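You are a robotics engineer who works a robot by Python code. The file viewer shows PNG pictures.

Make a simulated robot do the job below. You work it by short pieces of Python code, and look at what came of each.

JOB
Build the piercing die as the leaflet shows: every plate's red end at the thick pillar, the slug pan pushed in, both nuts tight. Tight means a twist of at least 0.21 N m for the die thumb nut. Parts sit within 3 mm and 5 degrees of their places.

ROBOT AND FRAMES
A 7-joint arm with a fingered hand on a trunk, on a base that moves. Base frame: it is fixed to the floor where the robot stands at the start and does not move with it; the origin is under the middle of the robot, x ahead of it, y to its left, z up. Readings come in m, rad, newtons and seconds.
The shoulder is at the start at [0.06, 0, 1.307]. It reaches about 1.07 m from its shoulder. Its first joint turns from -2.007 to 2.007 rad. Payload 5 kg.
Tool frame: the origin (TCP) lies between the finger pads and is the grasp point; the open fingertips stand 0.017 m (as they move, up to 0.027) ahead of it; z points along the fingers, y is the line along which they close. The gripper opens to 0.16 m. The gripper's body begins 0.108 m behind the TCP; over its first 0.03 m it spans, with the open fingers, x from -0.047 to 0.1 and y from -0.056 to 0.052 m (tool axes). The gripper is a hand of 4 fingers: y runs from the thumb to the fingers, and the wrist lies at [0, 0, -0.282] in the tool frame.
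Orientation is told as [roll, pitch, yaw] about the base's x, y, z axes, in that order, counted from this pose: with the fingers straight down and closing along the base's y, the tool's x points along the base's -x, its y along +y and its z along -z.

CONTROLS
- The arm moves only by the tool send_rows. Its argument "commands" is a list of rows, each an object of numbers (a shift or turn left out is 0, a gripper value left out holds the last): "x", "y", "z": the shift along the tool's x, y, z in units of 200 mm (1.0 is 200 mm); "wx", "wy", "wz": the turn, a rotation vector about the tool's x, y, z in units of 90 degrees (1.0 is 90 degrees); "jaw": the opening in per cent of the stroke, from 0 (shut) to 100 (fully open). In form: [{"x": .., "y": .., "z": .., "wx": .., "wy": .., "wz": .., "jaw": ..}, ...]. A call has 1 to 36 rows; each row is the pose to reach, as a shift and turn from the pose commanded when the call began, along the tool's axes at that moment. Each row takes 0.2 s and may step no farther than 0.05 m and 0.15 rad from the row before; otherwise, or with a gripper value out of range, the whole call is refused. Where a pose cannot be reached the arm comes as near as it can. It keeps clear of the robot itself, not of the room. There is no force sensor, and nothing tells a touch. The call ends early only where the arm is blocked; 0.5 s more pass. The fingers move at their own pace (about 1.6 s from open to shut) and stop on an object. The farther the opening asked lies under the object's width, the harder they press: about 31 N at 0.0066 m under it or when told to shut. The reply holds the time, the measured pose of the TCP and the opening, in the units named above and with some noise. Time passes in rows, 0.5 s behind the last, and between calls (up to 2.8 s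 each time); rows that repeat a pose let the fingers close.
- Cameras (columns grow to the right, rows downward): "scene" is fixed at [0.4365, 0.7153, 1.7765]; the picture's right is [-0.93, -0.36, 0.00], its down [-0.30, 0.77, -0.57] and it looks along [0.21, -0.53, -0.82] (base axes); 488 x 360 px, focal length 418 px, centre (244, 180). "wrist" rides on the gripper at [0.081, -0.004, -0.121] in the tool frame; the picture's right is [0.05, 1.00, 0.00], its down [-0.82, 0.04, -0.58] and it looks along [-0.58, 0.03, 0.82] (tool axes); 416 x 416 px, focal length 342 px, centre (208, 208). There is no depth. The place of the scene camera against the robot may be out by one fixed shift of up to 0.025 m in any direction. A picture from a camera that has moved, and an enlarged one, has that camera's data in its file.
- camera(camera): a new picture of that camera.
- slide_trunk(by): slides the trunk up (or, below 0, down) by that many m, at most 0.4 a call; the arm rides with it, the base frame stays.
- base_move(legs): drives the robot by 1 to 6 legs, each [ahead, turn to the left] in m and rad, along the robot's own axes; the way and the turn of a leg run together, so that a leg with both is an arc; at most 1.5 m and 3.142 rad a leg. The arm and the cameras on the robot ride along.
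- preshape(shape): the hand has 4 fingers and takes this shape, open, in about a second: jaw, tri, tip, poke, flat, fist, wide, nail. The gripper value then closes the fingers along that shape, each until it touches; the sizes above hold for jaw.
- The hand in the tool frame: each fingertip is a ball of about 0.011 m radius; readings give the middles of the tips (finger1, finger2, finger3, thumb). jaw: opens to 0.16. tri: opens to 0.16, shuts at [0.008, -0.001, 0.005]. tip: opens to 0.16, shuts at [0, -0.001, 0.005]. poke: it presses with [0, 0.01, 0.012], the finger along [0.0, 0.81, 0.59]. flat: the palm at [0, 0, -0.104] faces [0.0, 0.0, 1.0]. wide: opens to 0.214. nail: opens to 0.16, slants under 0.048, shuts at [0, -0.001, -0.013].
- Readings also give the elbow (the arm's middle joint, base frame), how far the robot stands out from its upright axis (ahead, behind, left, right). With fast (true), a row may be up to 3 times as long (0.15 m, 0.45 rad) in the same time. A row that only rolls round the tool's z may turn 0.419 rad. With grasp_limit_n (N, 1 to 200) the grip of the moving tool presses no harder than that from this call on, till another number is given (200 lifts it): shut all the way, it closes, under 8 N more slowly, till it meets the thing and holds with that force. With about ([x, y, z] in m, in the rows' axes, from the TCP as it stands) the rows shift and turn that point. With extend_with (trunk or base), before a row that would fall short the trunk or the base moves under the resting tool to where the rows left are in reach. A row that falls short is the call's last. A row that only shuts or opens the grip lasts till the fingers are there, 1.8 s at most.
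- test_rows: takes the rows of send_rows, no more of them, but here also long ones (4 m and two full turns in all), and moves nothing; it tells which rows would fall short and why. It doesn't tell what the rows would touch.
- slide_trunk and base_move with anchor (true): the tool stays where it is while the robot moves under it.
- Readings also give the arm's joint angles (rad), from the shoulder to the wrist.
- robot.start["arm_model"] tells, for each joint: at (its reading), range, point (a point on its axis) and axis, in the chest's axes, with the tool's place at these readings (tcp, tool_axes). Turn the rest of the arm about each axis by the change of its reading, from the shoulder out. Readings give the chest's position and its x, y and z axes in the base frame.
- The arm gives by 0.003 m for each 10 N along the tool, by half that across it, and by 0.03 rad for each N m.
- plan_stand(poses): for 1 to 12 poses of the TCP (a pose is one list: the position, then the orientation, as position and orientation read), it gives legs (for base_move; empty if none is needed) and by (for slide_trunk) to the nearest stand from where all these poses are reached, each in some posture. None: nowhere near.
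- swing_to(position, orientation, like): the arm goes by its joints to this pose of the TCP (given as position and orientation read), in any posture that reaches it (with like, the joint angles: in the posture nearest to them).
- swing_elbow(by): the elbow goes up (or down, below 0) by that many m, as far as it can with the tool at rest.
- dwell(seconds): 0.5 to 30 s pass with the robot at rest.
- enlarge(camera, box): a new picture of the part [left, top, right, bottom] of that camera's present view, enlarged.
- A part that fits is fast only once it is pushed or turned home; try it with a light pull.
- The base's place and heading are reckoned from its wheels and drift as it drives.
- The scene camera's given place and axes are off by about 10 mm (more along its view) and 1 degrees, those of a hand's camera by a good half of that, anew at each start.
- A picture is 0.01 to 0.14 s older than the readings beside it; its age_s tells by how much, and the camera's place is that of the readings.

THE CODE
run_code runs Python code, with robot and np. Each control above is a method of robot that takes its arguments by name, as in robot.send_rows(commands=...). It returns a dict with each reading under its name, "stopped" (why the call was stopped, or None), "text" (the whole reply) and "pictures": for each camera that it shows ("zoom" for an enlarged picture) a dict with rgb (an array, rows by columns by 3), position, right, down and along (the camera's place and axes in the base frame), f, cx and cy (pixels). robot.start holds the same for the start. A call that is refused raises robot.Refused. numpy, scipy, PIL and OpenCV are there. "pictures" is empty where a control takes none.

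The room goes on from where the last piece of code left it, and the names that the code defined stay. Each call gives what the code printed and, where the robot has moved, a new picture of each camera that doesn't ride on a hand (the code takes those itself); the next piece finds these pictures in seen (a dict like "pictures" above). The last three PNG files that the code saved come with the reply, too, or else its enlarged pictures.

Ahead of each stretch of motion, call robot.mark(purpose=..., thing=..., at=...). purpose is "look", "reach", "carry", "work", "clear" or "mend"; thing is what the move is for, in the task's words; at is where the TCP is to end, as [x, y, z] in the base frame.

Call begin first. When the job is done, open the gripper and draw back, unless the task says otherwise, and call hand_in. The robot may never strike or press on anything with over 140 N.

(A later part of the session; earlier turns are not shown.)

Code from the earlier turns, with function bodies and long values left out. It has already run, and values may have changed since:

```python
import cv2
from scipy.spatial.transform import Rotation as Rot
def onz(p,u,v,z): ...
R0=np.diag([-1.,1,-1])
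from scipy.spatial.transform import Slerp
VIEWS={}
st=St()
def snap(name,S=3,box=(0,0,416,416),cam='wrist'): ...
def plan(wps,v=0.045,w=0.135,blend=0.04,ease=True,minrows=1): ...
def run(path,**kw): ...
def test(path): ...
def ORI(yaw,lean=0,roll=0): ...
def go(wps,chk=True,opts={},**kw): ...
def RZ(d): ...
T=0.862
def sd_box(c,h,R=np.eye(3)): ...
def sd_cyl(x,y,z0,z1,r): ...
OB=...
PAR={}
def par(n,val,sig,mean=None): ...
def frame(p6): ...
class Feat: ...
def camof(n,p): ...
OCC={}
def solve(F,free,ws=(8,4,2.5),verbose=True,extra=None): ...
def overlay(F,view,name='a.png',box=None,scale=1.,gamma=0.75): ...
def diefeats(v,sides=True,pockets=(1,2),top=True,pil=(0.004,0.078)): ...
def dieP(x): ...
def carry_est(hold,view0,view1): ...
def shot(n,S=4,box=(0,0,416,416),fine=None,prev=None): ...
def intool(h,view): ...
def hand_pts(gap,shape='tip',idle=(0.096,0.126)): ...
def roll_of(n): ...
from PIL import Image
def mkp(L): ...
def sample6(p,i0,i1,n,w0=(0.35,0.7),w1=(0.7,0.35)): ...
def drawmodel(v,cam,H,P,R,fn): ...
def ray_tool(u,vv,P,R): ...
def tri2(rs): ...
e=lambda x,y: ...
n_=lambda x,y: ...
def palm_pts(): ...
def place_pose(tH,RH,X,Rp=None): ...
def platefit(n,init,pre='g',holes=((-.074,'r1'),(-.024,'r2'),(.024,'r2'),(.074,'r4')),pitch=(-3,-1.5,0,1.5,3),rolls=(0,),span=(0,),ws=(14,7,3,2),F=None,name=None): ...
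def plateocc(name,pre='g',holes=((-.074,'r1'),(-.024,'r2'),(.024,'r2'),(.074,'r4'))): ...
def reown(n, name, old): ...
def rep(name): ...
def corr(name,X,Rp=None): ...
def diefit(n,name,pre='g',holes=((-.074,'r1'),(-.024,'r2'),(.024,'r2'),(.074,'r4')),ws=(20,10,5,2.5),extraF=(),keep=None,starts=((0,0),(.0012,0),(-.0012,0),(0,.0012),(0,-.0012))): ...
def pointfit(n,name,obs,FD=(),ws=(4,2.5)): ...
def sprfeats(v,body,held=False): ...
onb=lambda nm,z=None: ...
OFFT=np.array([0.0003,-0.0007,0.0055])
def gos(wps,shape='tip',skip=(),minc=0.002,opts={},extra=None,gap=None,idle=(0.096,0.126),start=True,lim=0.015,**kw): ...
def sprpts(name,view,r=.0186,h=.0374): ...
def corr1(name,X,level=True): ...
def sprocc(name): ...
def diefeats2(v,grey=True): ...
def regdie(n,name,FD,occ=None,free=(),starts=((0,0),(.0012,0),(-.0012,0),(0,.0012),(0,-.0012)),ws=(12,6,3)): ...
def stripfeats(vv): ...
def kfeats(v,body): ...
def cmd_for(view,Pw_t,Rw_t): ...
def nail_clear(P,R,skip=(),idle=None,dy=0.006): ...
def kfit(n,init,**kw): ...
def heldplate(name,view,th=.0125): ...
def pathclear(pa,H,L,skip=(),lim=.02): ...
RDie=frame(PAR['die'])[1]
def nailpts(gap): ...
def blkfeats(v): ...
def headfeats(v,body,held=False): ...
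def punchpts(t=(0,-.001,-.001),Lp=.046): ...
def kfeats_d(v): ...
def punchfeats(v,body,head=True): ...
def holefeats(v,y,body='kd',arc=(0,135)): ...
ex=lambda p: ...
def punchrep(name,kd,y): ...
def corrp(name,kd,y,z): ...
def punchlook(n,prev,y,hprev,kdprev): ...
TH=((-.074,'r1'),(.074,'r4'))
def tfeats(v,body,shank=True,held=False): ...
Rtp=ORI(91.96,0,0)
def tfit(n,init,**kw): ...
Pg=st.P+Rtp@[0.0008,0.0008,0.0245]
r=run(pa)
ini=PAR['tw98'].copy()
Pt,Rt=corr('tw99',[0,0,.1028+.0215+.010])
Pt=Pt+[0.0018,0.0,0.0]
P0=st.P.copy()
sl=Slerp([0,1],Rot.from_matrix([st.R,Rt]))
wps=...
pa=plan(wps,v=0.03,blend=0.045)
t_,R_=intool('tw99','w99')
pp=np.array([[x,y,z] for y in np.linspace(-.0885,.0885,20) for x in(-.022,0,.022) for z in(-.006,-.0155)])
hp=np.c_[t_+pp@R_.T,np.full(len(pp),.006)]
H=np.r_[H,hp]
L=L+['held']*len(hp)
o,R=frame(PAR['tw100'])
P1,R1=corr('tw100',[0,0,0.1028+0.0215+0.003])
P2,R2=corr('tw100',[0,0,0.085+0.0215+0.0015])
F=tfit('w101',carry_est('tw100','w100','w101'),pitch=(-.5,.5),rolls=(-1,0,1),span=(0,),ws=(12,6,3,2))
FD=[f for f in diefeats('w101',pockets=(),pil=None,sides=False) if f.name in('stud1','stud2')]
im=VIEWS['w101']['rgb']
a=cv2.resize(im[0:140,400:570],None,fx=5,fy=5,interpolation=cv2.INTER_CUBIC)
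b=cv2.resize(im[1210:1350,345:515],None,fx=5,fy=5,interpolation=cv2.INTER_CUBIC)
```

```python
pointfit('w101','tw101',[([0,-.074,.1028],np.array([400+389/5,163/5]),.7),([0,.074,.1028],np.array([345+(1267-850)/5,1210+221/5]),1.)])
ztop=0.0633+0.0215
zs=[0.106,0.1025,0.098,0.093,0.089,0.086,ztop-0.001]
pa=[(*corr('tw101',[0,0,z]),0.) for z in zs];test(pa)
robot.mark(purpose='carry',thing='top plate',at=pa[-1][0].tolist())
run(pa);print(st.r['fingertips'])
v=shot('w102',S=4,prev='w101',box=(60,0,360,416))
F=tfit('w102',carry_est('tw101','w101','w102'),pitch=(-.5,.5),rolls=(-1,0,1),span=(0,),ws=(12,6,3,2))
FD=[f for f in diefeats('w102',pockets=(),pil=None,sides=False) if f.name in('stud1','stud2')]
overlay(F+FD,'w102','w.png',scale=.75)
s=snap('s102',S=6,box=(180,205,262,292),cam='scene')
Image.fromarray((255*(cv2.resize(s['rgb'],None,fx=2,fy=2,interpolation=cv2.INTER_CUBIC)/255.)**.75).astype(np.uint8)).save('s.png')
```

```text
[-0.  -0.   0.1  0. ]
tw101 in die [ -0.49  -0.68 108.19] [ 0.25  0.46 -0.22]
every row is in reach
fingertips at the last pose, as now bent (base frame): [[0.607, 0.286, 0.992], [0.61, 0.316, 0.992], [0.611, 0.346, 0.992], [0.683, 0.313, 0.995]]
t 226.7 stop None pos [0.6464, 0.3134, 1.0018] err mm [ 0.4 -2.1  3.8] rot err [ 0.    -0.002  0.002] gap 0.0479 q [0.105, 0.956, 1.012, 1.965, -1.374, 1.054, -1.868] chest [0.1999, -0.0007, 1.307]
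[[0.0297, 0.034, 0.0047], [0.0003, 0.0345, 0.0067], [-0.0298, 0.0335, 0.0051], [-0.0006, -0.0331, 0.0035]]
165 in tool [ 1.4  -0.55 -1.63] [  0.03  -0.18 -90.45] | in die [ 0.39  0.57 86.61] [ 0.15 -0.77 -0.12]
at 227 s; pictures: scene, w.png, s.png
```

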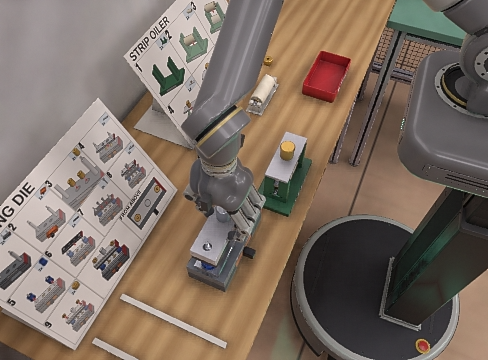

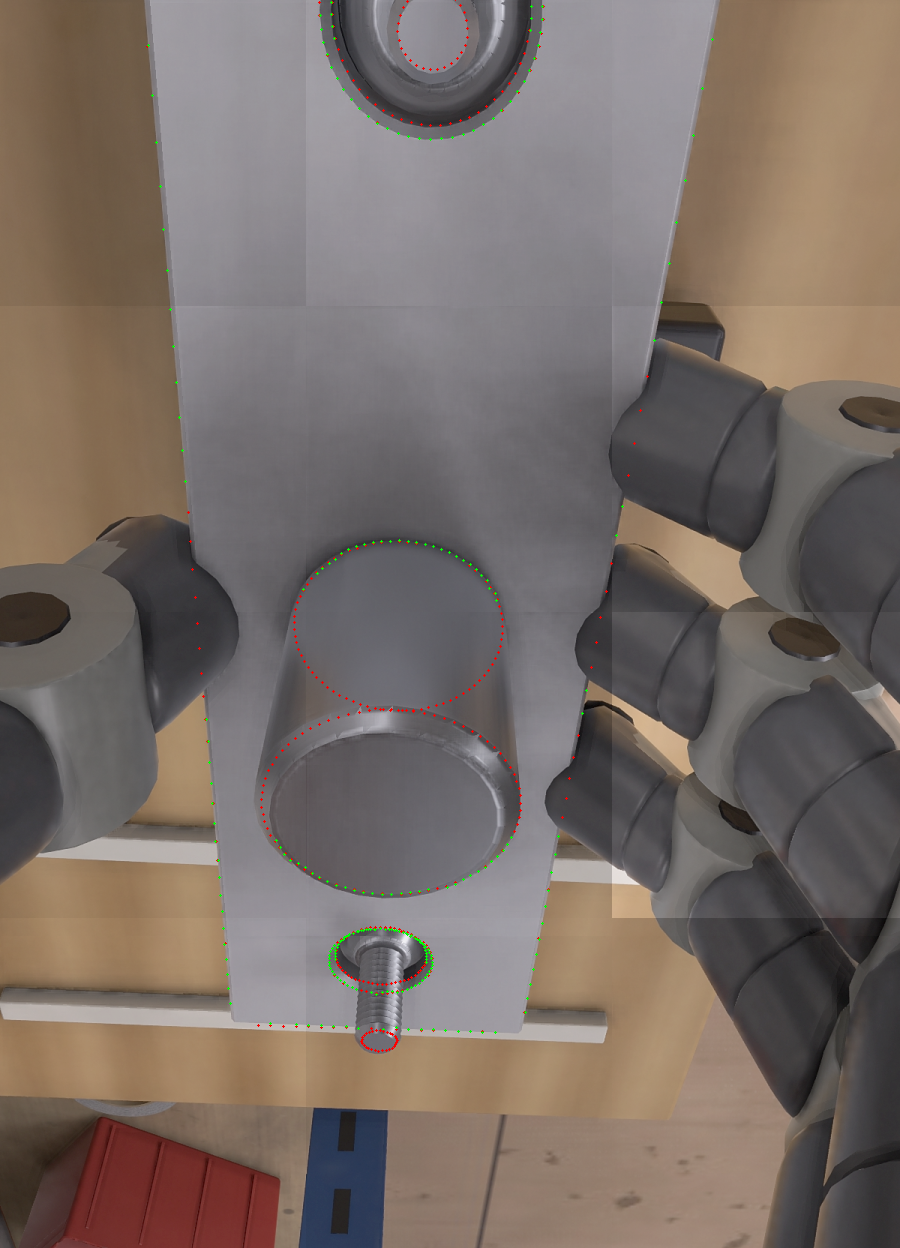

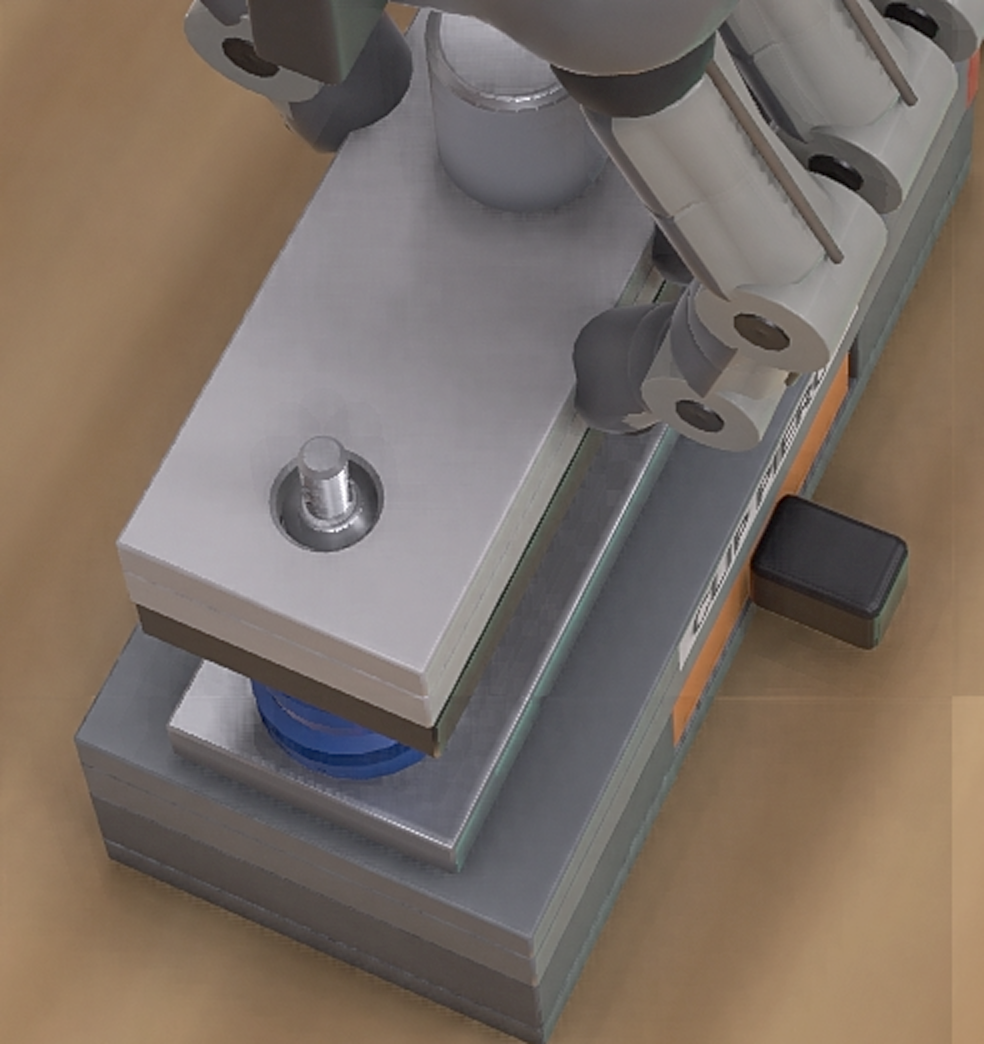

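```python
a=snap('s102n',S=6,box=(222,108,244,130),cam='scene');b=snap('s102m',S=6,box=(257,50,279,72),cam='scene')
ims=[cv2.resize(x['rgb'],None,fx=5,fy=5,interpolation=cv2.INTER_CUBIC) for x in(a,b)]
Image.fromarray((255*(np.concatenate(ims,1)/255.)**.75).astype(np.uint8)).save('a.png')
s2=snap('s102l',S=6,box=(40,270,120,350),cam='scene')
Image.fromarray(cv2.resize(s2['rgb'],None,fx=2.2,fy=2.2,interpolation=cv2.INTER_CUBIC)).save('b.png')
im=VIEWS['w72']['rgb'][660:980,20:300];Image.fromarray(cv2.resize(im,None,fx=3,fy=3,interpolation=cv2.INTER_CUBIC)).save('c.png')
```

```text
at 227 s; pictures: a.png, b.png, c.png
```

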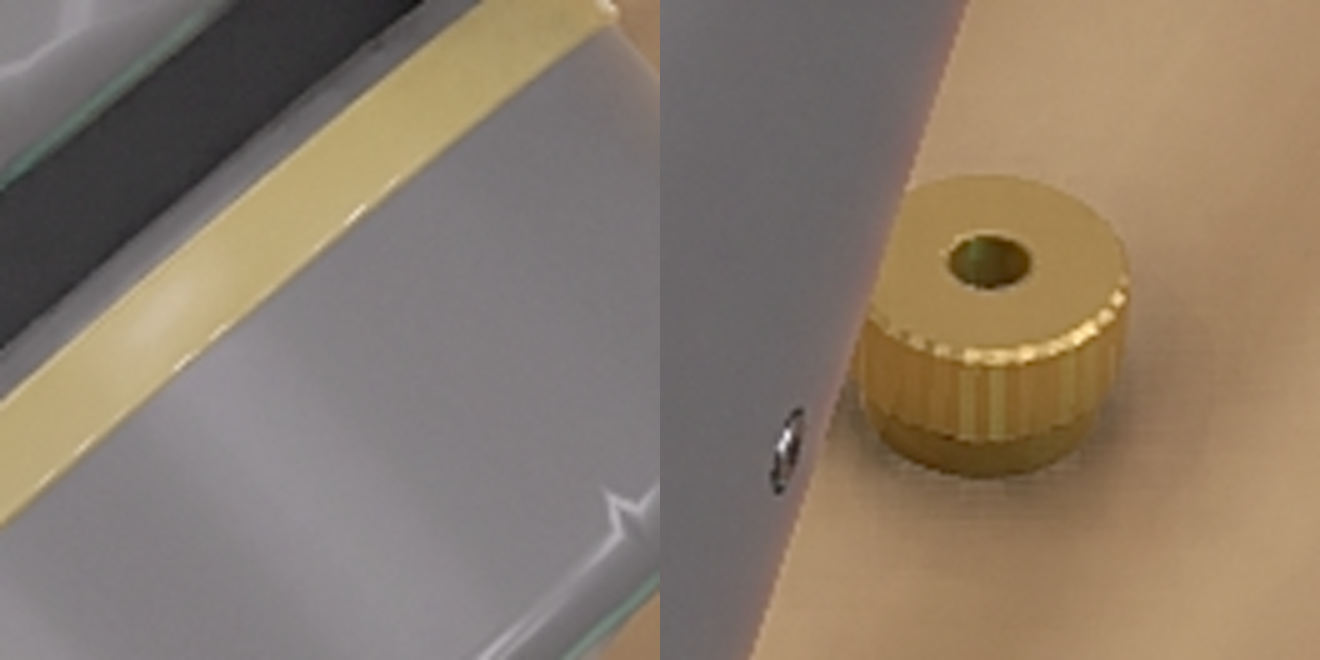

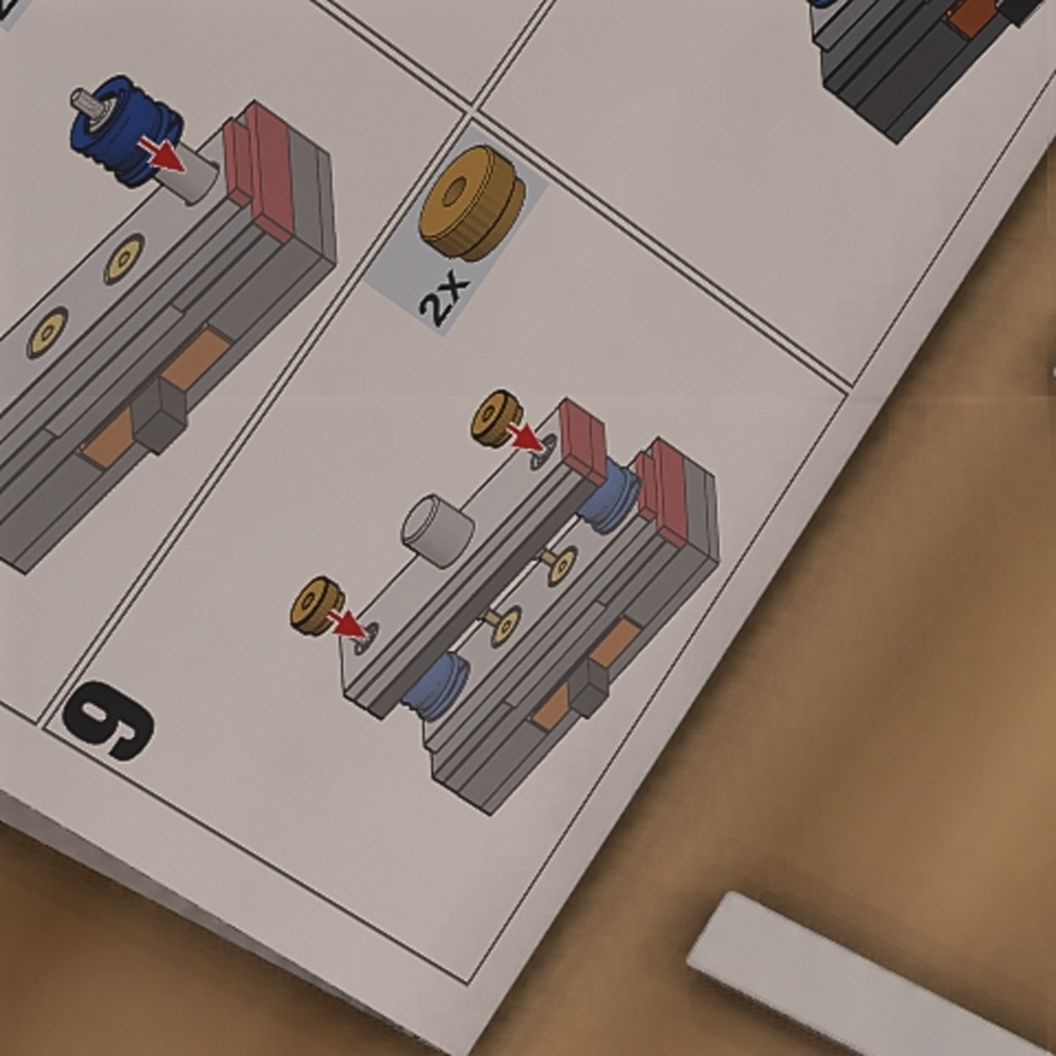

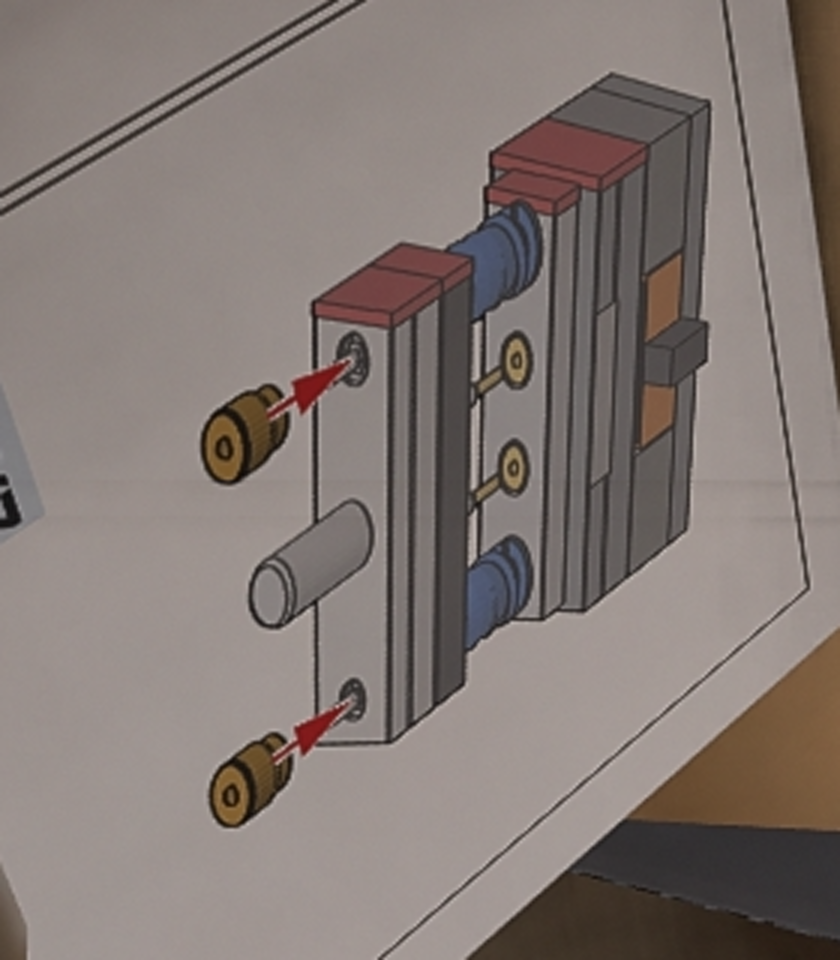

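```python
ZT=0.0853
OB['top']=sd_box(dieP([0,0,ZT-.011]),[.0278,.0946,.011],RDie);c=dieP([0,0,ZT]);OB['shank']=sd_cyl(c[0],c[1],c[2],c[2]+.0355,.0147)
P0=st.P.copy();R0_=st.R.copy();st_bak=(st.P.copy(),st.R.copy(),st.jaw)
Rn=ORI(75,0,2.5);Pv=np.array([0.748,-0.045,0.99])
rel=[(P0+[0,0,0.002],R0_,20.),(P0+[0,0,0.002],R0_,42.)];st.jaw=42.;st.P=rel[0][0]
pa=plan([(P0+[0,0,0.025],R0_,45),(P0+[0.006,-0.006,0.068],ORI(86.5,0,0),52),(np.array([0.705,0.15,1.07]),ORI(82,0,1),75),(Pv+[-0.01,0.04,0.04],Rn,92),(Pv,Rn,95)],v=0.042,blend=0.04)
st.P,st.R,st.jaw=st_bak;pa=rel+pa
b=clear2(pa[2:],'jaw',('black','top'),0.025,None,None,False,(0.11,0.126));print(b,len(pa));test(pa)
b2=clear2([(Pv,Rn,100)],'tip',(),0.04,None,None,False,(0.11,0.126));print(b2)
assert min(x[0] for x in list(b.values())+list(b2.values()))>0.008
robot.mark(purpose='clear',thing='top plate',at=(P0+[0.006,-0.006,0.068]).tolist())
run(pa)
robot.mark(purpose='reach',thing='first thumb nut',at=[0.7755,-0.0535,0.881])
r=robot.preshape(shape='tip');st.jaw=100.;st.r=r;print(r['position'],r['fingertips'])
v=shot('w103',S=3,prev='w97')
Image.fromarray(v['rgb']).resize((1040,1040),Image.LANCZOS).save('w.png')
s=snap('s103',S=6,box=(178,172,268,292),cam='scene')
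Image.fromarray((255*(cv2.resize(s['rgb'],None,fx=1.6,fy=1.6,interpolation=cv2.INTER_CUBIC)/255.)**.75).astype(np.uint8)).save('s.png')
```

```text
{'shank': (0.0169, 'f2', 0.5)} 15
every row is in reach
fingertips at the last pose, as now bent (base frame): [[0.707, -0.066, 0.987], [0.715, -0.037, 0.986], [0.723, -0.008, 0.987], [0.78, -0.055, 0.986]]
{'leafO': (0.0343, 'th', 0)}
t 231.0 stop None pos [0.7483, -0.0473, 0.9903] err mm [ 0.3 -2.3  0.3] rot err [ 0.002  0.001 -0.003] gap 0.1515 q [0.846, 0.948, 0.953, 1.948, -1.29, 1.035, -2.484] chest [0.1998, -0.0009, 1.3062]
[0.7481, -0.0469, 0.9907] [[0.03, 0.1234, -0.0128], [0.0006, 0.0909, 0.0061], [-0.03, 0.1233, -0.0136], [-0.0001, -0.0936, 0.0044]]
at 232 s; pictures: scene, w.png, s.png
```

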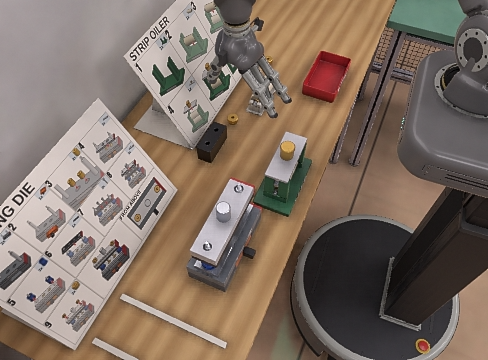

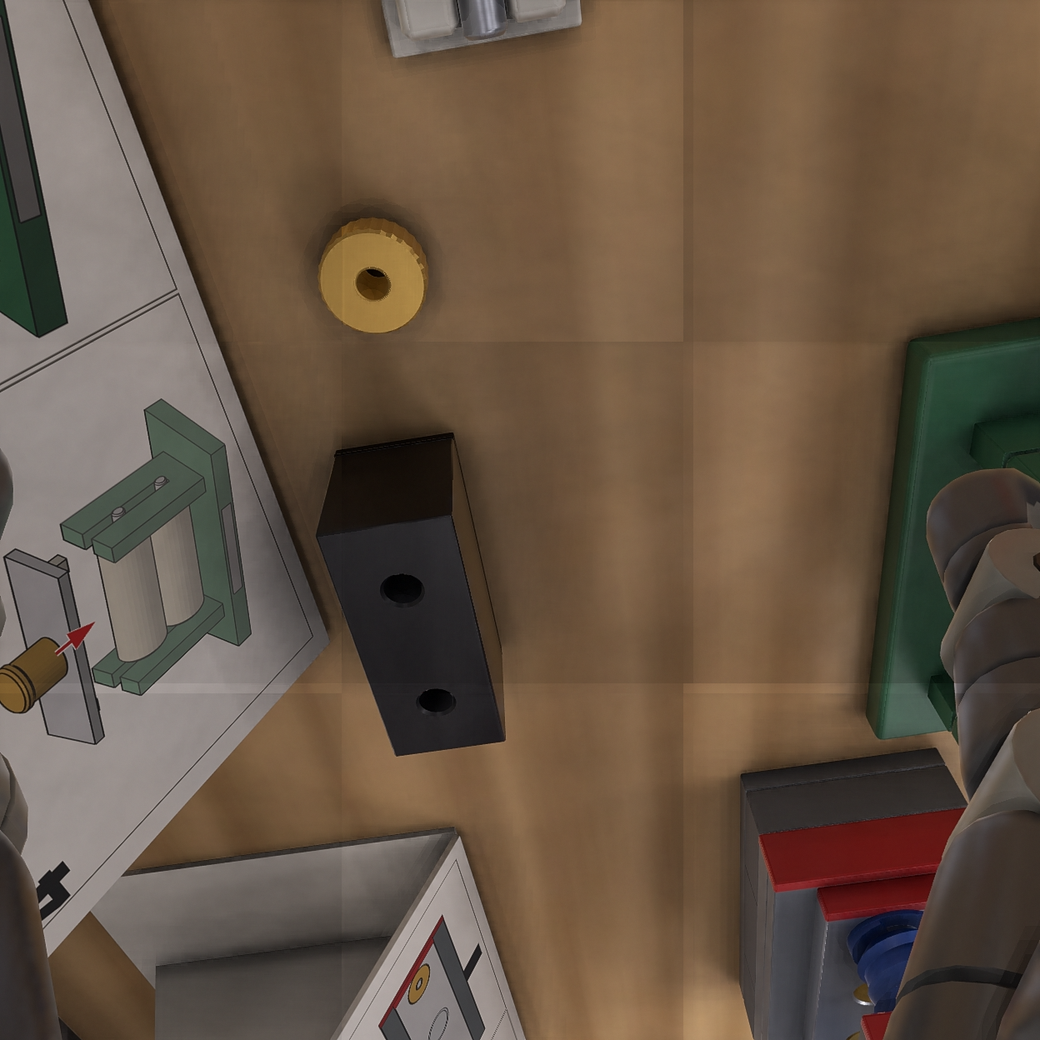

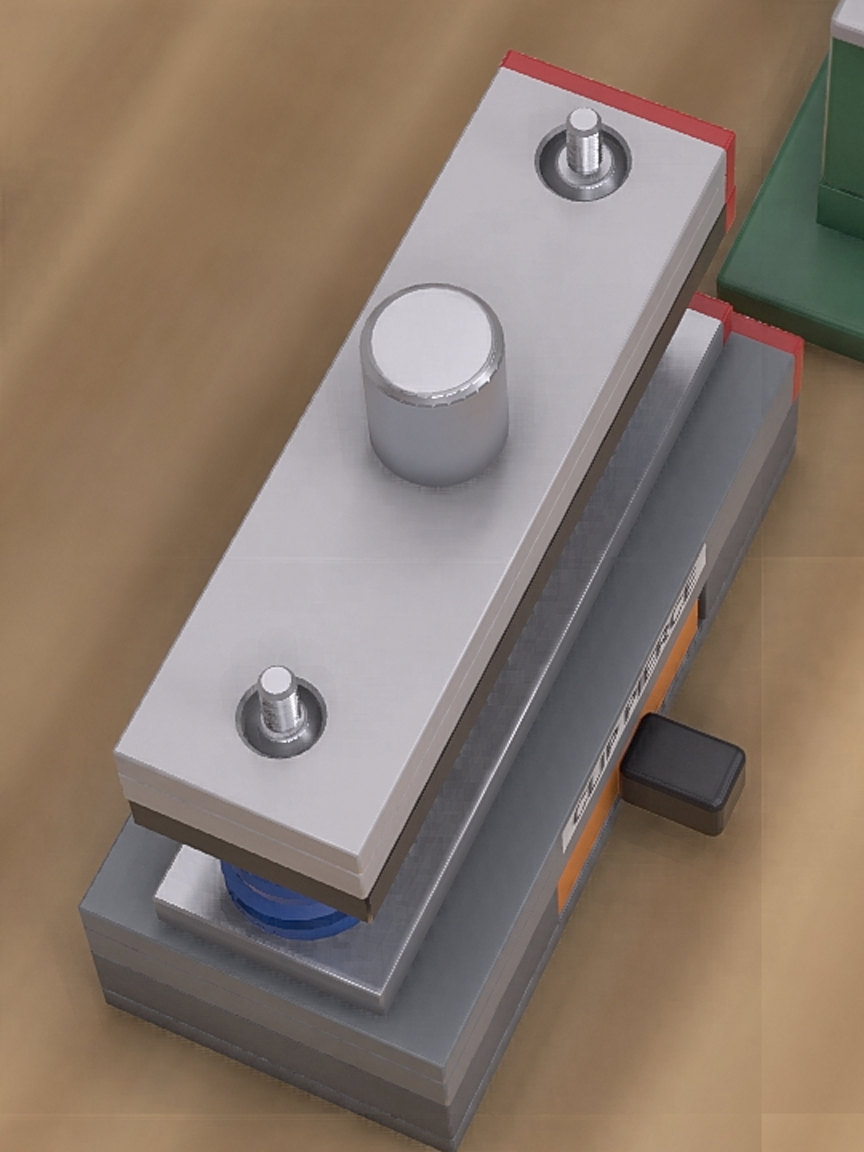

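```python
f=snap('w103b',S=6,box=(115,78,184,146));f['shot']='w103';OCC['w103']={}
s=snap('s103n',S=6,box=(222,108,244,130),cam='scene');s['shot']='s103n';par('own_s103n',np.zeros(6),np.r_[[.003]*3,[1e-5]*3]);OCC['s103n']={}
c=camof('w103',PAR);k=1248/1040
par('nR',.0145,.002);par('nH',.018,.003);par('nRh',.0045,.001);par('nK',.006,.003);par('nRb',.012,.002)
par('nBxy',onz(c,373*k,283*k,T+.018)[:2],.004)
def nutfeats(v,body,held=False,foot=False):
    F=[Feat(v,body,'c',lambda p:([0,0,p['nH'][0]-.0006],p['nR'][0]),arc=(100,180) if not held else (135,180),name='nut far',n=80,occ=False),
       Feat(v,body,'c',lambda p:([0,0,p['nH'][0]],p['nRh'][0]),name='nut hole',n=40,occ=False),
       Feat(v,body,'c',lambda p:([0,0,p['nK'][0]],p['nR'][0]),arc=(0,75) if not held else (0,50),name='nut knurl foot',n=80,occ=False)]
    if foot: F.append(Feat(v,body,'c',lambda p:([0,0,0],p['nRb'][0]),arc=(0,55),name='nut foot',n=80,occ=False))
    return F
FN=nutfeats('w103b',onb('nBxy'));solve(FN,['nBxy','nR','nRh','nK'],ws=(16,8,4,2.5))
FS=nutfeats('s103n',onb('nBxy'),foot=True);solve(FS[:2],['own_s103n'],ws=(10,5,2))
solve(FS+FN,['own_s103n','nBxy','nR','nRh','nK','nH','nRb'],ws=(5,3,2))
overlay(FN,'w103b','a.png',scale=2);overlay(FS,'s103n','b.png',scale=6)
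```

```text
nBxy [776.14 -54.65] +- [0.02 0.02]
nR [14.15] +- [0.03]
nRh [4.36] +- [0.02]
nK [4.94] +- [0.2]
[('w103b', 'nut knurl foot', 29, 1.1)]
own_s103n [ 0.07 -1.24 -0.97  0.    0.   -0.  ] +- [0.78 1.78 2.05 0.01 0.01 0.01]
[]
own_s103n [-0.18 -1.2  -0.12 -0.    0.   -0.  ] +- [0.69 1.71 1.81 0.01 0.01 0.01]
nBxy [776.01 -54.86] +- [0.1  0.17]
nR [14.16] +- [0.04]
nRh [4.34] +- [0.02]
nK [6.35] +- [0.51]
nH [18.58] +- [0.51]
nRb [12.54] +- [0.41]
[('w103b', 'nut knurl foot', 26, 1.2)]
at 232 s; pictures: a.png, b.png
```

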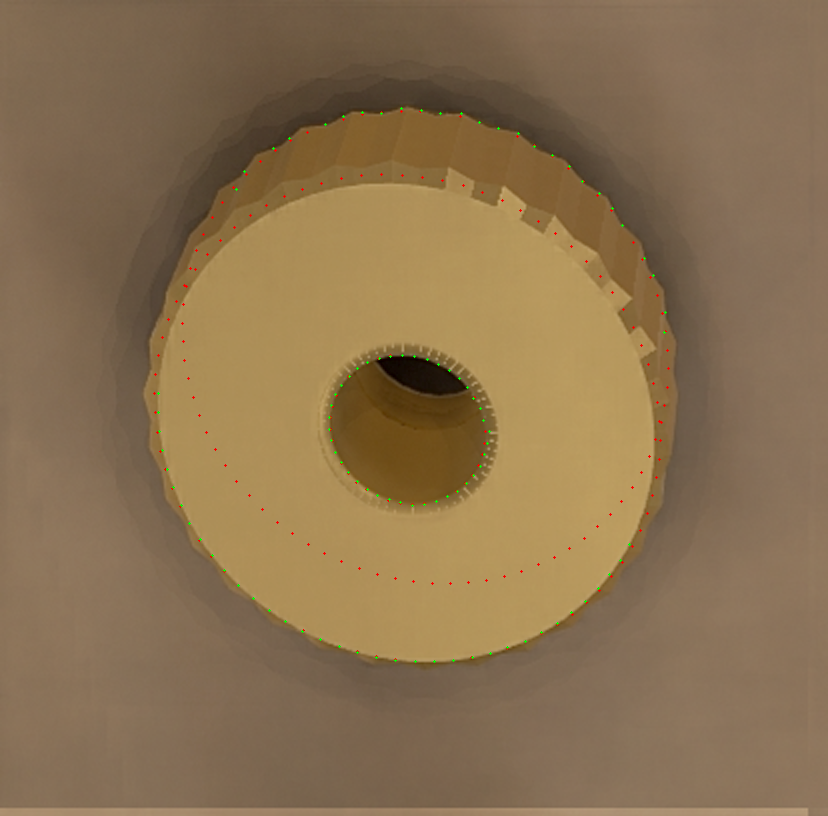

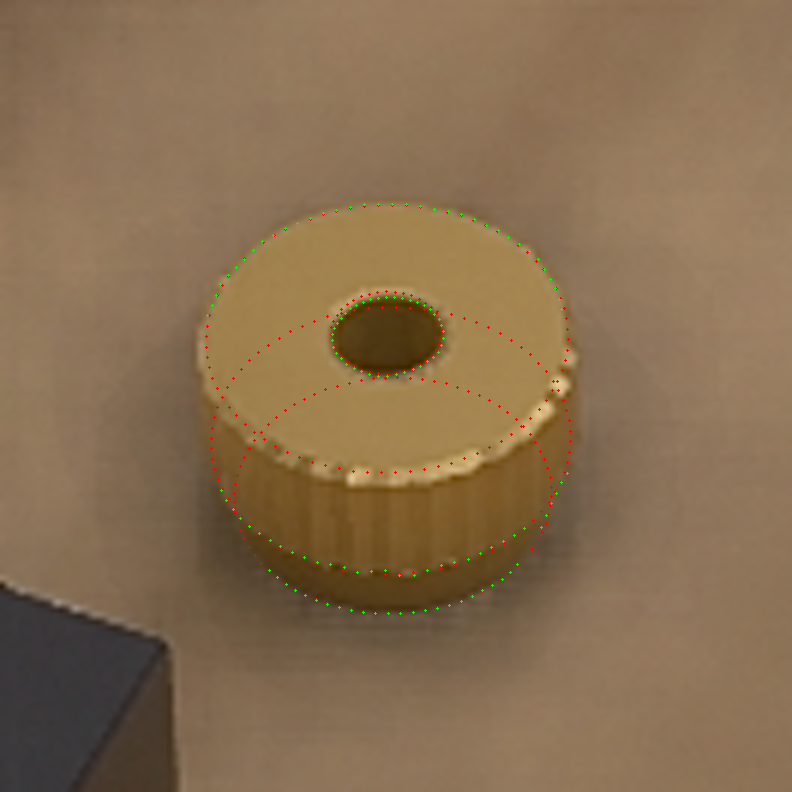

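```python
par('nH',.018,.0005);par('nK',.0062,.001)
OB['nutB']=sd_cyl(*PAR['nBxy'],T,T+.018,.0147)
Pw_t=np.r_[PAR['nBxy'],T+0.0140]-Rn@OFFT;Pc,_=cmd_for('w103',Pw_t,Rn);print(Pc,Pw_t);Pc=np.array([0.7758,-0.0530,0.8808])
P0=st.P.copy()
fr=[.05,.15,.32,.52,.72,.88,.97,1,1,1];zs=[.986,.977,.964,.948,.931,.915,.901,.890,.883,Pc[2]];js=[88,76,63,50,38,29,26,26,26,26]
pa=[(np.r_[P0[:2]+(Pc[:2]-P0[:2])*f_,z],Rn,float(j)) for f_,z,j in zip(fr,zs,js)]
lag=[(p,R_,min(100,j+12) if j>26 else 30) for p,R_,j in pa]
b=clear2(lag,'tip',('nutB','table'),0.02,None,None,True,(0.113,0.126));print(b);test(pa)
assert min(x[0] for x in b.values())>0.004
robot.mark(purpose='reach',thing='first thumb nut',at=Pc.tolist())
run(pa);print(st.r['fingertips'])
v=shot('w104',S=4,prev='w103',box=(90,120,320,290));OCC['w104']={}
par('n104',np.r_[PAR['nBxy'],T,0,0,0],[.004,.004,.002,1e-4,1e-4,1e-4]);FN=nutfeats('w104','n104');solve(FN,['n104'],ws=(25,12,6,3))
def nuttool(name,view):
    t_,R_=intool(name,view);c_=t_+R_@[0,0,.0135];print('nut grip point in tool',(c_*1000).round(2),'axis',R_[:,2].round(3));return c_
nuttool('n104','w104');overlay(FN,'w104','w.png')
```

```text
[ 0.7757 -0.0521  0.8807] [ 0.7756 -0.0545  0.8815]
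{'leafO': (0.0046, 'th', 10)}
every row is in reach
fingertips at the last pose, as now bent (base frame): [[0.65, -0.051, 0.9], [0.688, -0.03, 0.879], [0.665, 0.007, 0.901], [0.865, -0.078, 0.873]]
t 234.4 stop None pos [0.7765, -0.0534, 0.8804] err mm [ 0.7 -0.4 -0.4] rot err [ 0.001  0.001 -0.003] gap 0.0433 q [0.721, 1.166, 0.789, 1.787, -1.403, 0.927, -2.417] chest [0.1998, -0.0009, 1.3063]
[[0.0297, 0.1252, -0.0146], [-0.0001, 0.0272, 0.0052], [-0.0301, 0.1247, -0.015], [0.0004, -0.0376, 0.0035]]
n104 [776.73 -57.19 862.77   0.    -0.     0.  ] +- [0.03 0.11 0.16 0.1  0.1  0.1 ]
[('w104', 'nut knurl foot', 33, 1.0)]
nut grip point in tool [ 2.64 -0.79  4.06] axis [-0.004  0.041 -0.999]
at 234 s; pictures: scene, w.png
```

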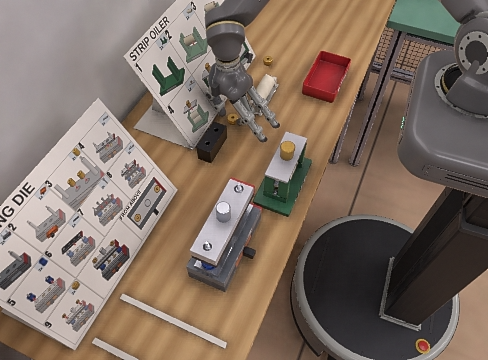

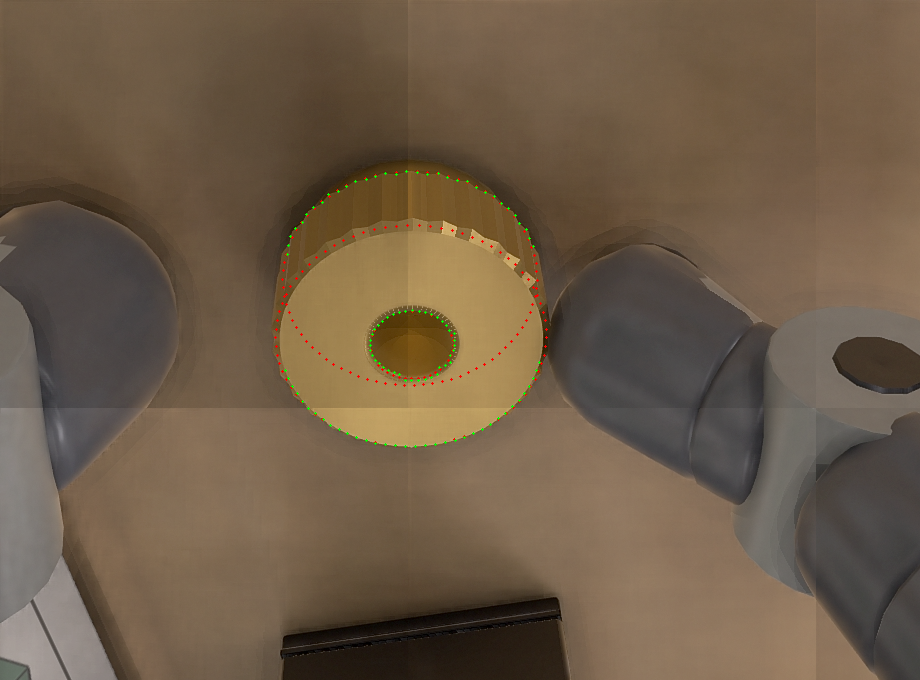

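```python
Pg=st.P+Rn@[0.0023,-0.0003,-0.0005]
run([(Pg,Rn,25.),(Pg,Rn,24.)]);print(st.r['fingertips'])
r=run([(st.P,st.R,0.)],grasp_limit_n=12);print(r['fingertips'])
v=shot('w105',S=4,prev='w104',box=(90,120,320,290));OCC['w105']={}
par('n105',PAR['n104'].copy(),[.004,.004,.002,.02,.02,1e-4]);FN=nutfeats('w105','n105',held=True);solve(FN,['n105'],ws=(25,12,6,3))
nuttool('n105','w105');overlay(FN,'w105','w.png')
```

```text
t 235.3 stop None pos [0.7756, -0.0549, 0.8821] err mm [0.1 0.4 0.8] rot err [ 0.001  0.001 -0.003] gap 0.0369 q [0.724, 1.162, 0.791, 1.789, -1.4, 0.929, -2.423] chest [0.1997, -0.0008, 1.3063]
[[0.0293, 0.1215, -0.0114], [0.0001, 0.0277, 0.0058], [-0.0298, 0.1235, -0.0125], [-0.0003, -0.0309, 0.0036]]
t 236.6 stop None pos [0.7756, -0.0548, 0.8818] err mm [0.1 0.5 0.5] rot err [ 0.001  0.001 -0.003] gap 0.0266 q [0.724, 1.162, 0.789, 1.789, -1.4, 0.927, -2.421] chest [0.1997, -0.0008, 1.3063]
[[0.0296, 0.1125, -0.0044], [-0.0001, 0.0224, 0.006], [-0.0301, 0.1125, -0.0044], [-0.0005, -0.0259, 0.0038]]
n105 [777.83 -58.07 862.57   7.1   -4.21   0.  ] +- [0.08 0.14 0.16 3.79 4.75 0.1 ]
[('w105', 'nut knurl foot', 22, 0.8)]
nut grip point in tool [ 0.37 -2.2   5.31] axis [ 0.004  0.043 -0.999]
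at 237 s; pictures: scene, w.png
```

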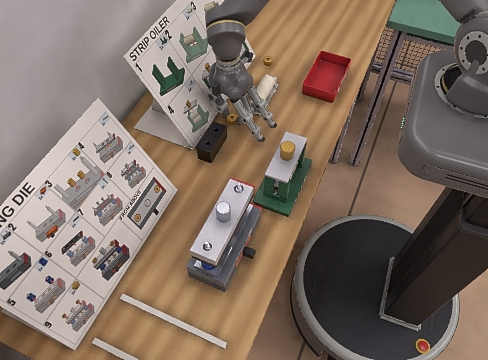

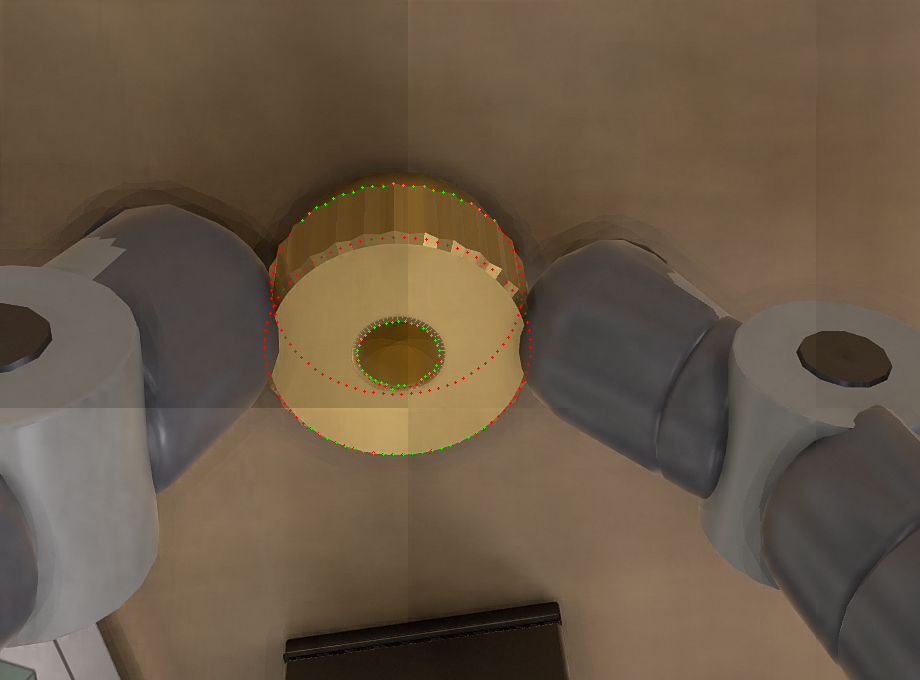

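```python
o,_=frame(PAR['n105']);A=RZ(12);Rt=A@st.R;tn=intool('n105','w105')[0]
Pt=dieP([0,.074,.1028+.007])-Rt@tn+[0.0022,0.0012,-0.0005];print(Pt)
P0=st.P.copy()
wps=[(P0+[-0.003,0,0.05],st.R,0),(np.array([0.765,0.02,1.04]),RZ(2)@st.R,0),(np.array([0.715,0.30,1.085]),RZ(10)@st.R,0),(Pt+[0.008,-0.003,0.026],Rt,0),(Pt,Rt,0)]
npts=np.array([[tn[0]+.009*np.cos(a),tn[1]+.009*np.sin(a),tn[2]-z,.0056] for a in np.arange(0,6.28,.6) for z in(.0056,.0124)])
robot.mark(purpose='carry',thing='first thumb nut',at=Pt.tolist())
gos(wps,skip=('nutB','table'),extra=npts,gap=.027,idle=(.112,),v=0.042,blend=0.05,minc=0.003,lim=0.03)
v=shot('w106',S=4,prev='w101',box=(60,0,360,330),fine=(160,130,240,250))
s=snap('s106',S=6,box=(185,215,235,265),cam='scene');s['shot']='s106';par('own_s106',PAR['own_s94'].copy(),np.r_[[.002]*3,[1e-5]*3]);OCC['s106']={}
par('n106',carry_est('n105','w105','w106'),[.004,.004,.003,.03,.03,1e-4]);FN=nutfeats('w106b','n106',held=True,foot=True);OCC['w106']={};solve(FN,['n106'],ws=(12,6,3));nuttool('n106','w106');rep('n106')
par('td',np.r_[dieP([0,0,ZT]),PAR['die'][3:]],[1e-5]*6)
FT=tfeats('w106','td');FD=[f for f in diefeats('w106',pockets=(),pil=None,sides=False) if f.name in('stud2','topx-1','topx1')]
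overlay(FT+FD,'w106','w.png',scale=.8);overlay(FN+tfeats('w106b','td'),'w106b','a.png',scale=1.5)
Image.fromarray((255*(cv2.resize(s['rgb'],None,fx=3,fy=3,interpolation=cv2.INTER_CUBIC)/255.)**.75).astype(np.uint8)).save('s.png')
```

```text
[0.6485 0.3881 1.0451]
clearance: {'leafO': (0.0115, 'th', 0), 'shank': (0.0289, 'f2', 13.5), 'stud2': (0.0072, 'held', 17), 'pil2': (0.0239, 'held', 17), 'top': (0.0236, 'held', 17)}
t 240.5 stop None pos [0.6472, 0.3876, 1.0455] err mm [-1.3 -0.5  0.4] rot err [0.004 0.    0.001] gap 0.025 q [-0.019, 0.984, 1.065, 1.765, -1.292, 1.227, -1.983] chest [0.2005, -0.0004, 1.3074]
n106 [ 646.95  388.63 1027.63    6.97  -18.53  210.23] +- [0.05 0.06 0.08 2.1  2.95 0.1 ]
[('w106b', 'nut knurl foot', 16, 1.0)]
nut grip point in tool [-0.2  -1.7   5.39] axis [ 0.004  0.055 -0.998]
n106 in die [ -1.39  76.06 110.68] [ 0.29 -1.09 15.08]
at 240 s; pictures: scene, w.png, a.png, s.png
```

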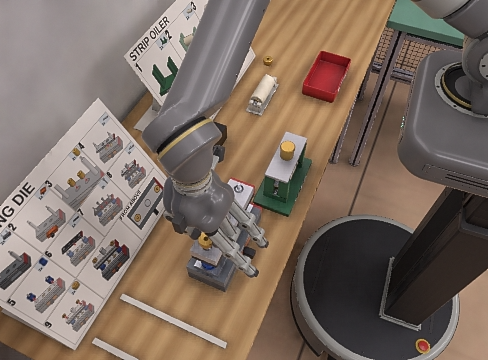

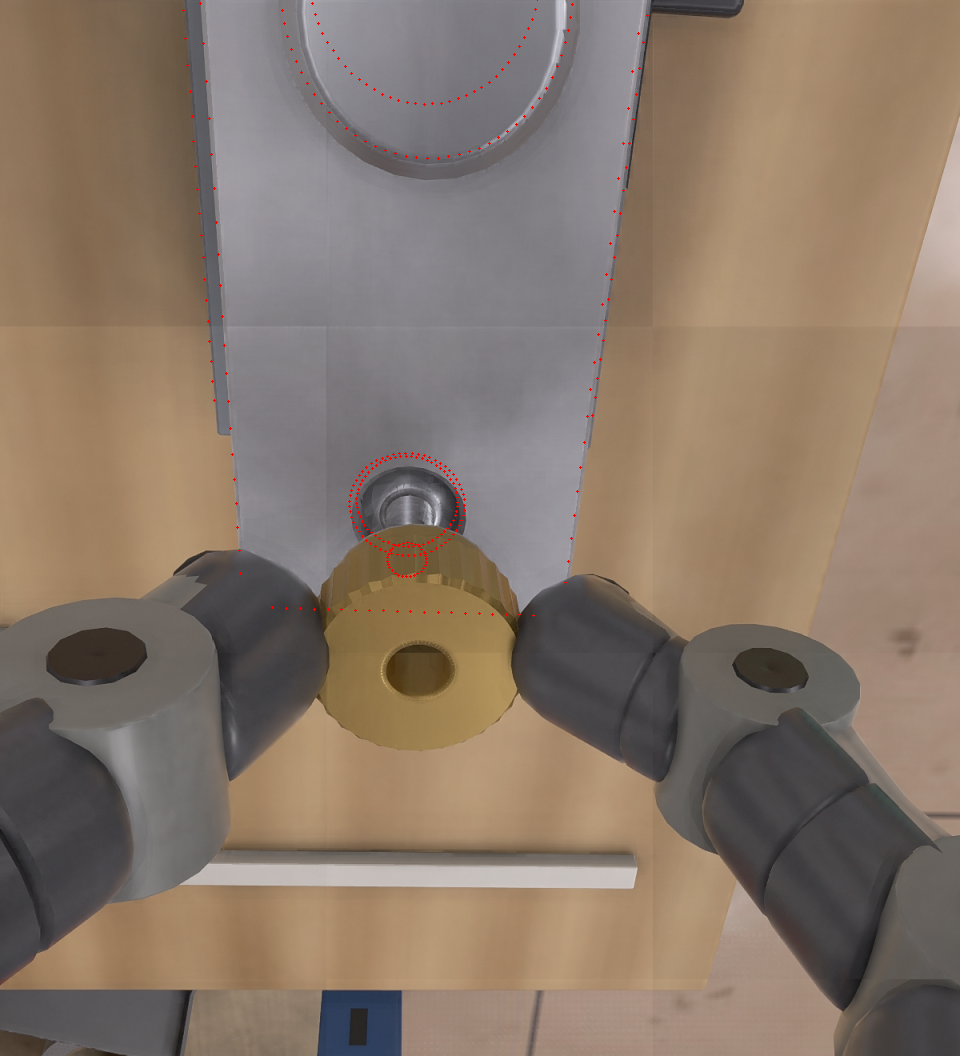

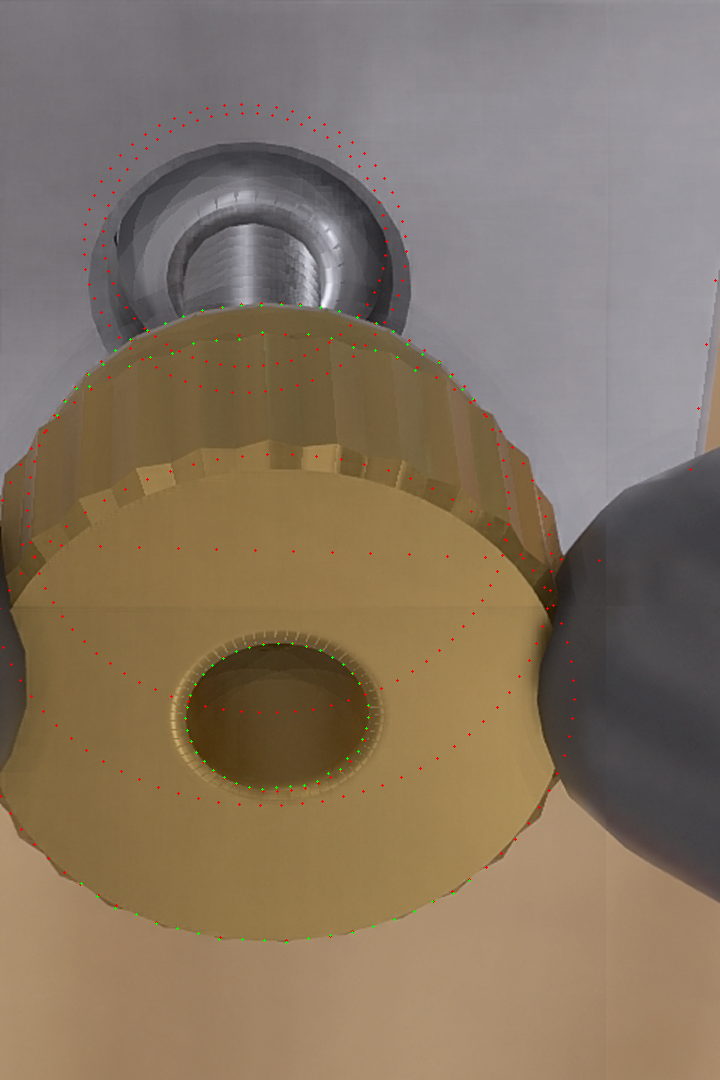

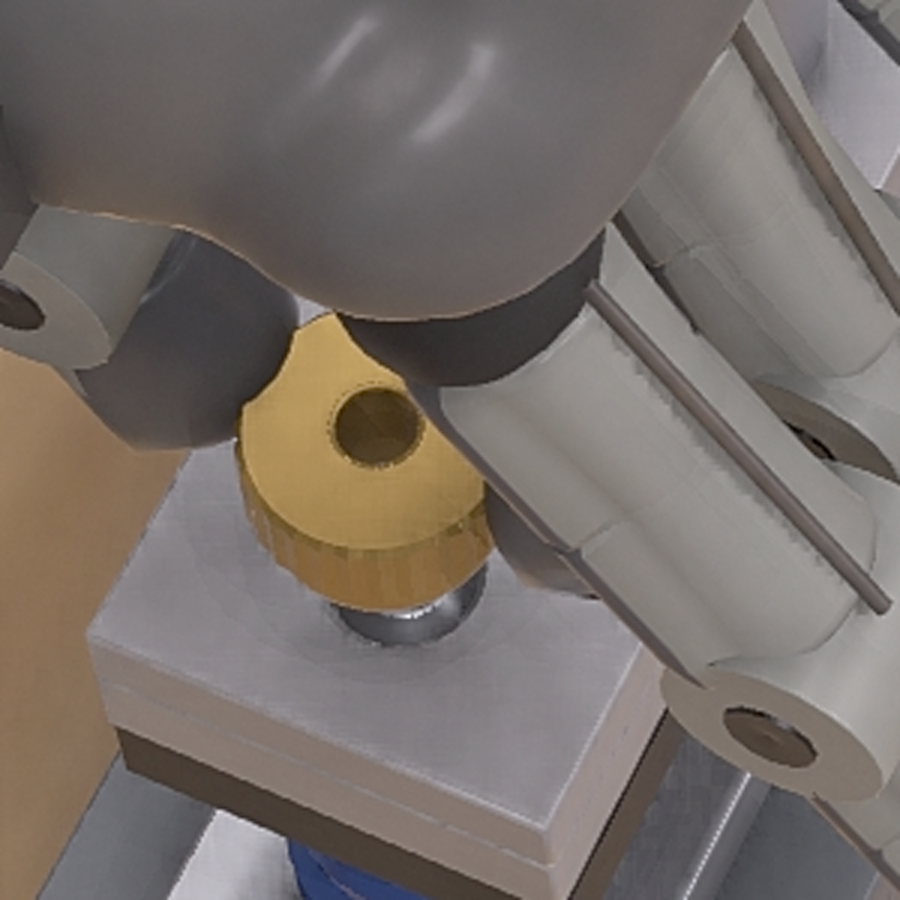

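```python
def nutocc(name):
    o,R=frame(PAR[name]);return sd_cyl(o[0],o[1],o[2],o[2]+.018,.0147)
par('tz',0.0853,.002)
tdb=lambda p,cam:(dieP([0,0,p['tz'][0]]),RDie)
def tfeats_d(v,end=True):
    F=[]
    for y,rn in TH: F.append(Feat(v,tdb,'c',lambda p,y=y,rn=rn:([0,y,0],p['t'+rn][0]+.0011),arc=(0,180),name='top cham',n=60,thr=1.))
    for sx in(-1,1): F.append(Feat(v,tdb,'l',lambda p,sx=sx:([sx*p['tW'][0],-.085,0],[sx*p['tW'][0],.09,0]),name='top side%d'%sx,n=50))
    if end: F.append(Feat(v,tdb,'l',lambda p:([-.024,p['tL'][0],0],[.024,p['tL'][0],0]),name='top end',n=30))
    F.append(Feat(v,tdb,'c',lambda p:([0,0,p['tSh'][0]-.0015],p['tSr'][0]),arc=(0,180),name='shank top',n=80))
    return F
par('tSr',.0147,.0005)
FT=tfeats_d('w106');FD=[f for f in diefeats2('w106',grey=False) if f.name in('topx-1','topx1','endR','endL')]
OCC['w106']={'nut':nutocc('n106'),'top':OB['top']}
old=PAR['own_w106'].copy();par('own_w106',old+[0,-.002,0,0,0,0],np.r_[[.0015]*3,[.003]*3],mean=np.zeros(6))
solve(FT+FD,['own_w106'],ws=(10,5,3));solve(FT+FD,['own_w106','tz','tSr'],ws=(4,2.5))
reown('w106','n106',old);rep('n106')
FS=[f for f in tfeats_d('s106') if f.name!='shank top'];OCC['s106']={'nut':nutocc('n106')}
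for f in FS: f.occ=False
FS=[FS[1],FS[4],Feat('s106',tdb,'l',lambda p:([-p['tW'][0],.07,0],[-p['tW'][0],.093,0]),name='a',occ=False),Feat('s106',tdb,'l',lambda p:([p['tW'][0],.07,0],[p['tW'][0],.093,0]),name='a',occ=False)];FS[0].arc=(0,55)
solve(FS,['own_s106'],ws=(8,4,2))
FNs=[Feat('s106','n106','c',lambda p:([0,0,p['nH'][0]],p['nRh'][0]),name='nut hole',occ=False)]
overlay(FT+FD,'w106','w.png',scale=.8);overlay(FS+FNs,'s106','s.png',scale=3)
```

```text
own_w106 [-2.54 -1.91 -2.74  3.86 -1.04 -0.71] +- [0.06 0.1  0.1  0.77 0.33 0.42]
[('w106', 'topx1', 15, 2.8)]
own_w106 [-2.94 -1.34 -1.1   0.9  -3.78 -0.07] +- [0.03 0.15 0.11 1.   0.21 0.33]
tz [86.9] +- [0.11]
tSr [14.86] +- [0.03]
[]
n106 in die [ -1.09  74.75 110.1 ] [ 0.27 -1.09 15.07]
own_s106 [-0.14 -0.34  1.02  0.   -0.   -0.  ] +- [0.21 0.31 0.81 0.01 0.01 0.01]
[('s106', 'top cham', 13, 1.2)]
at 240 s; pictures: w.png, s.png
```

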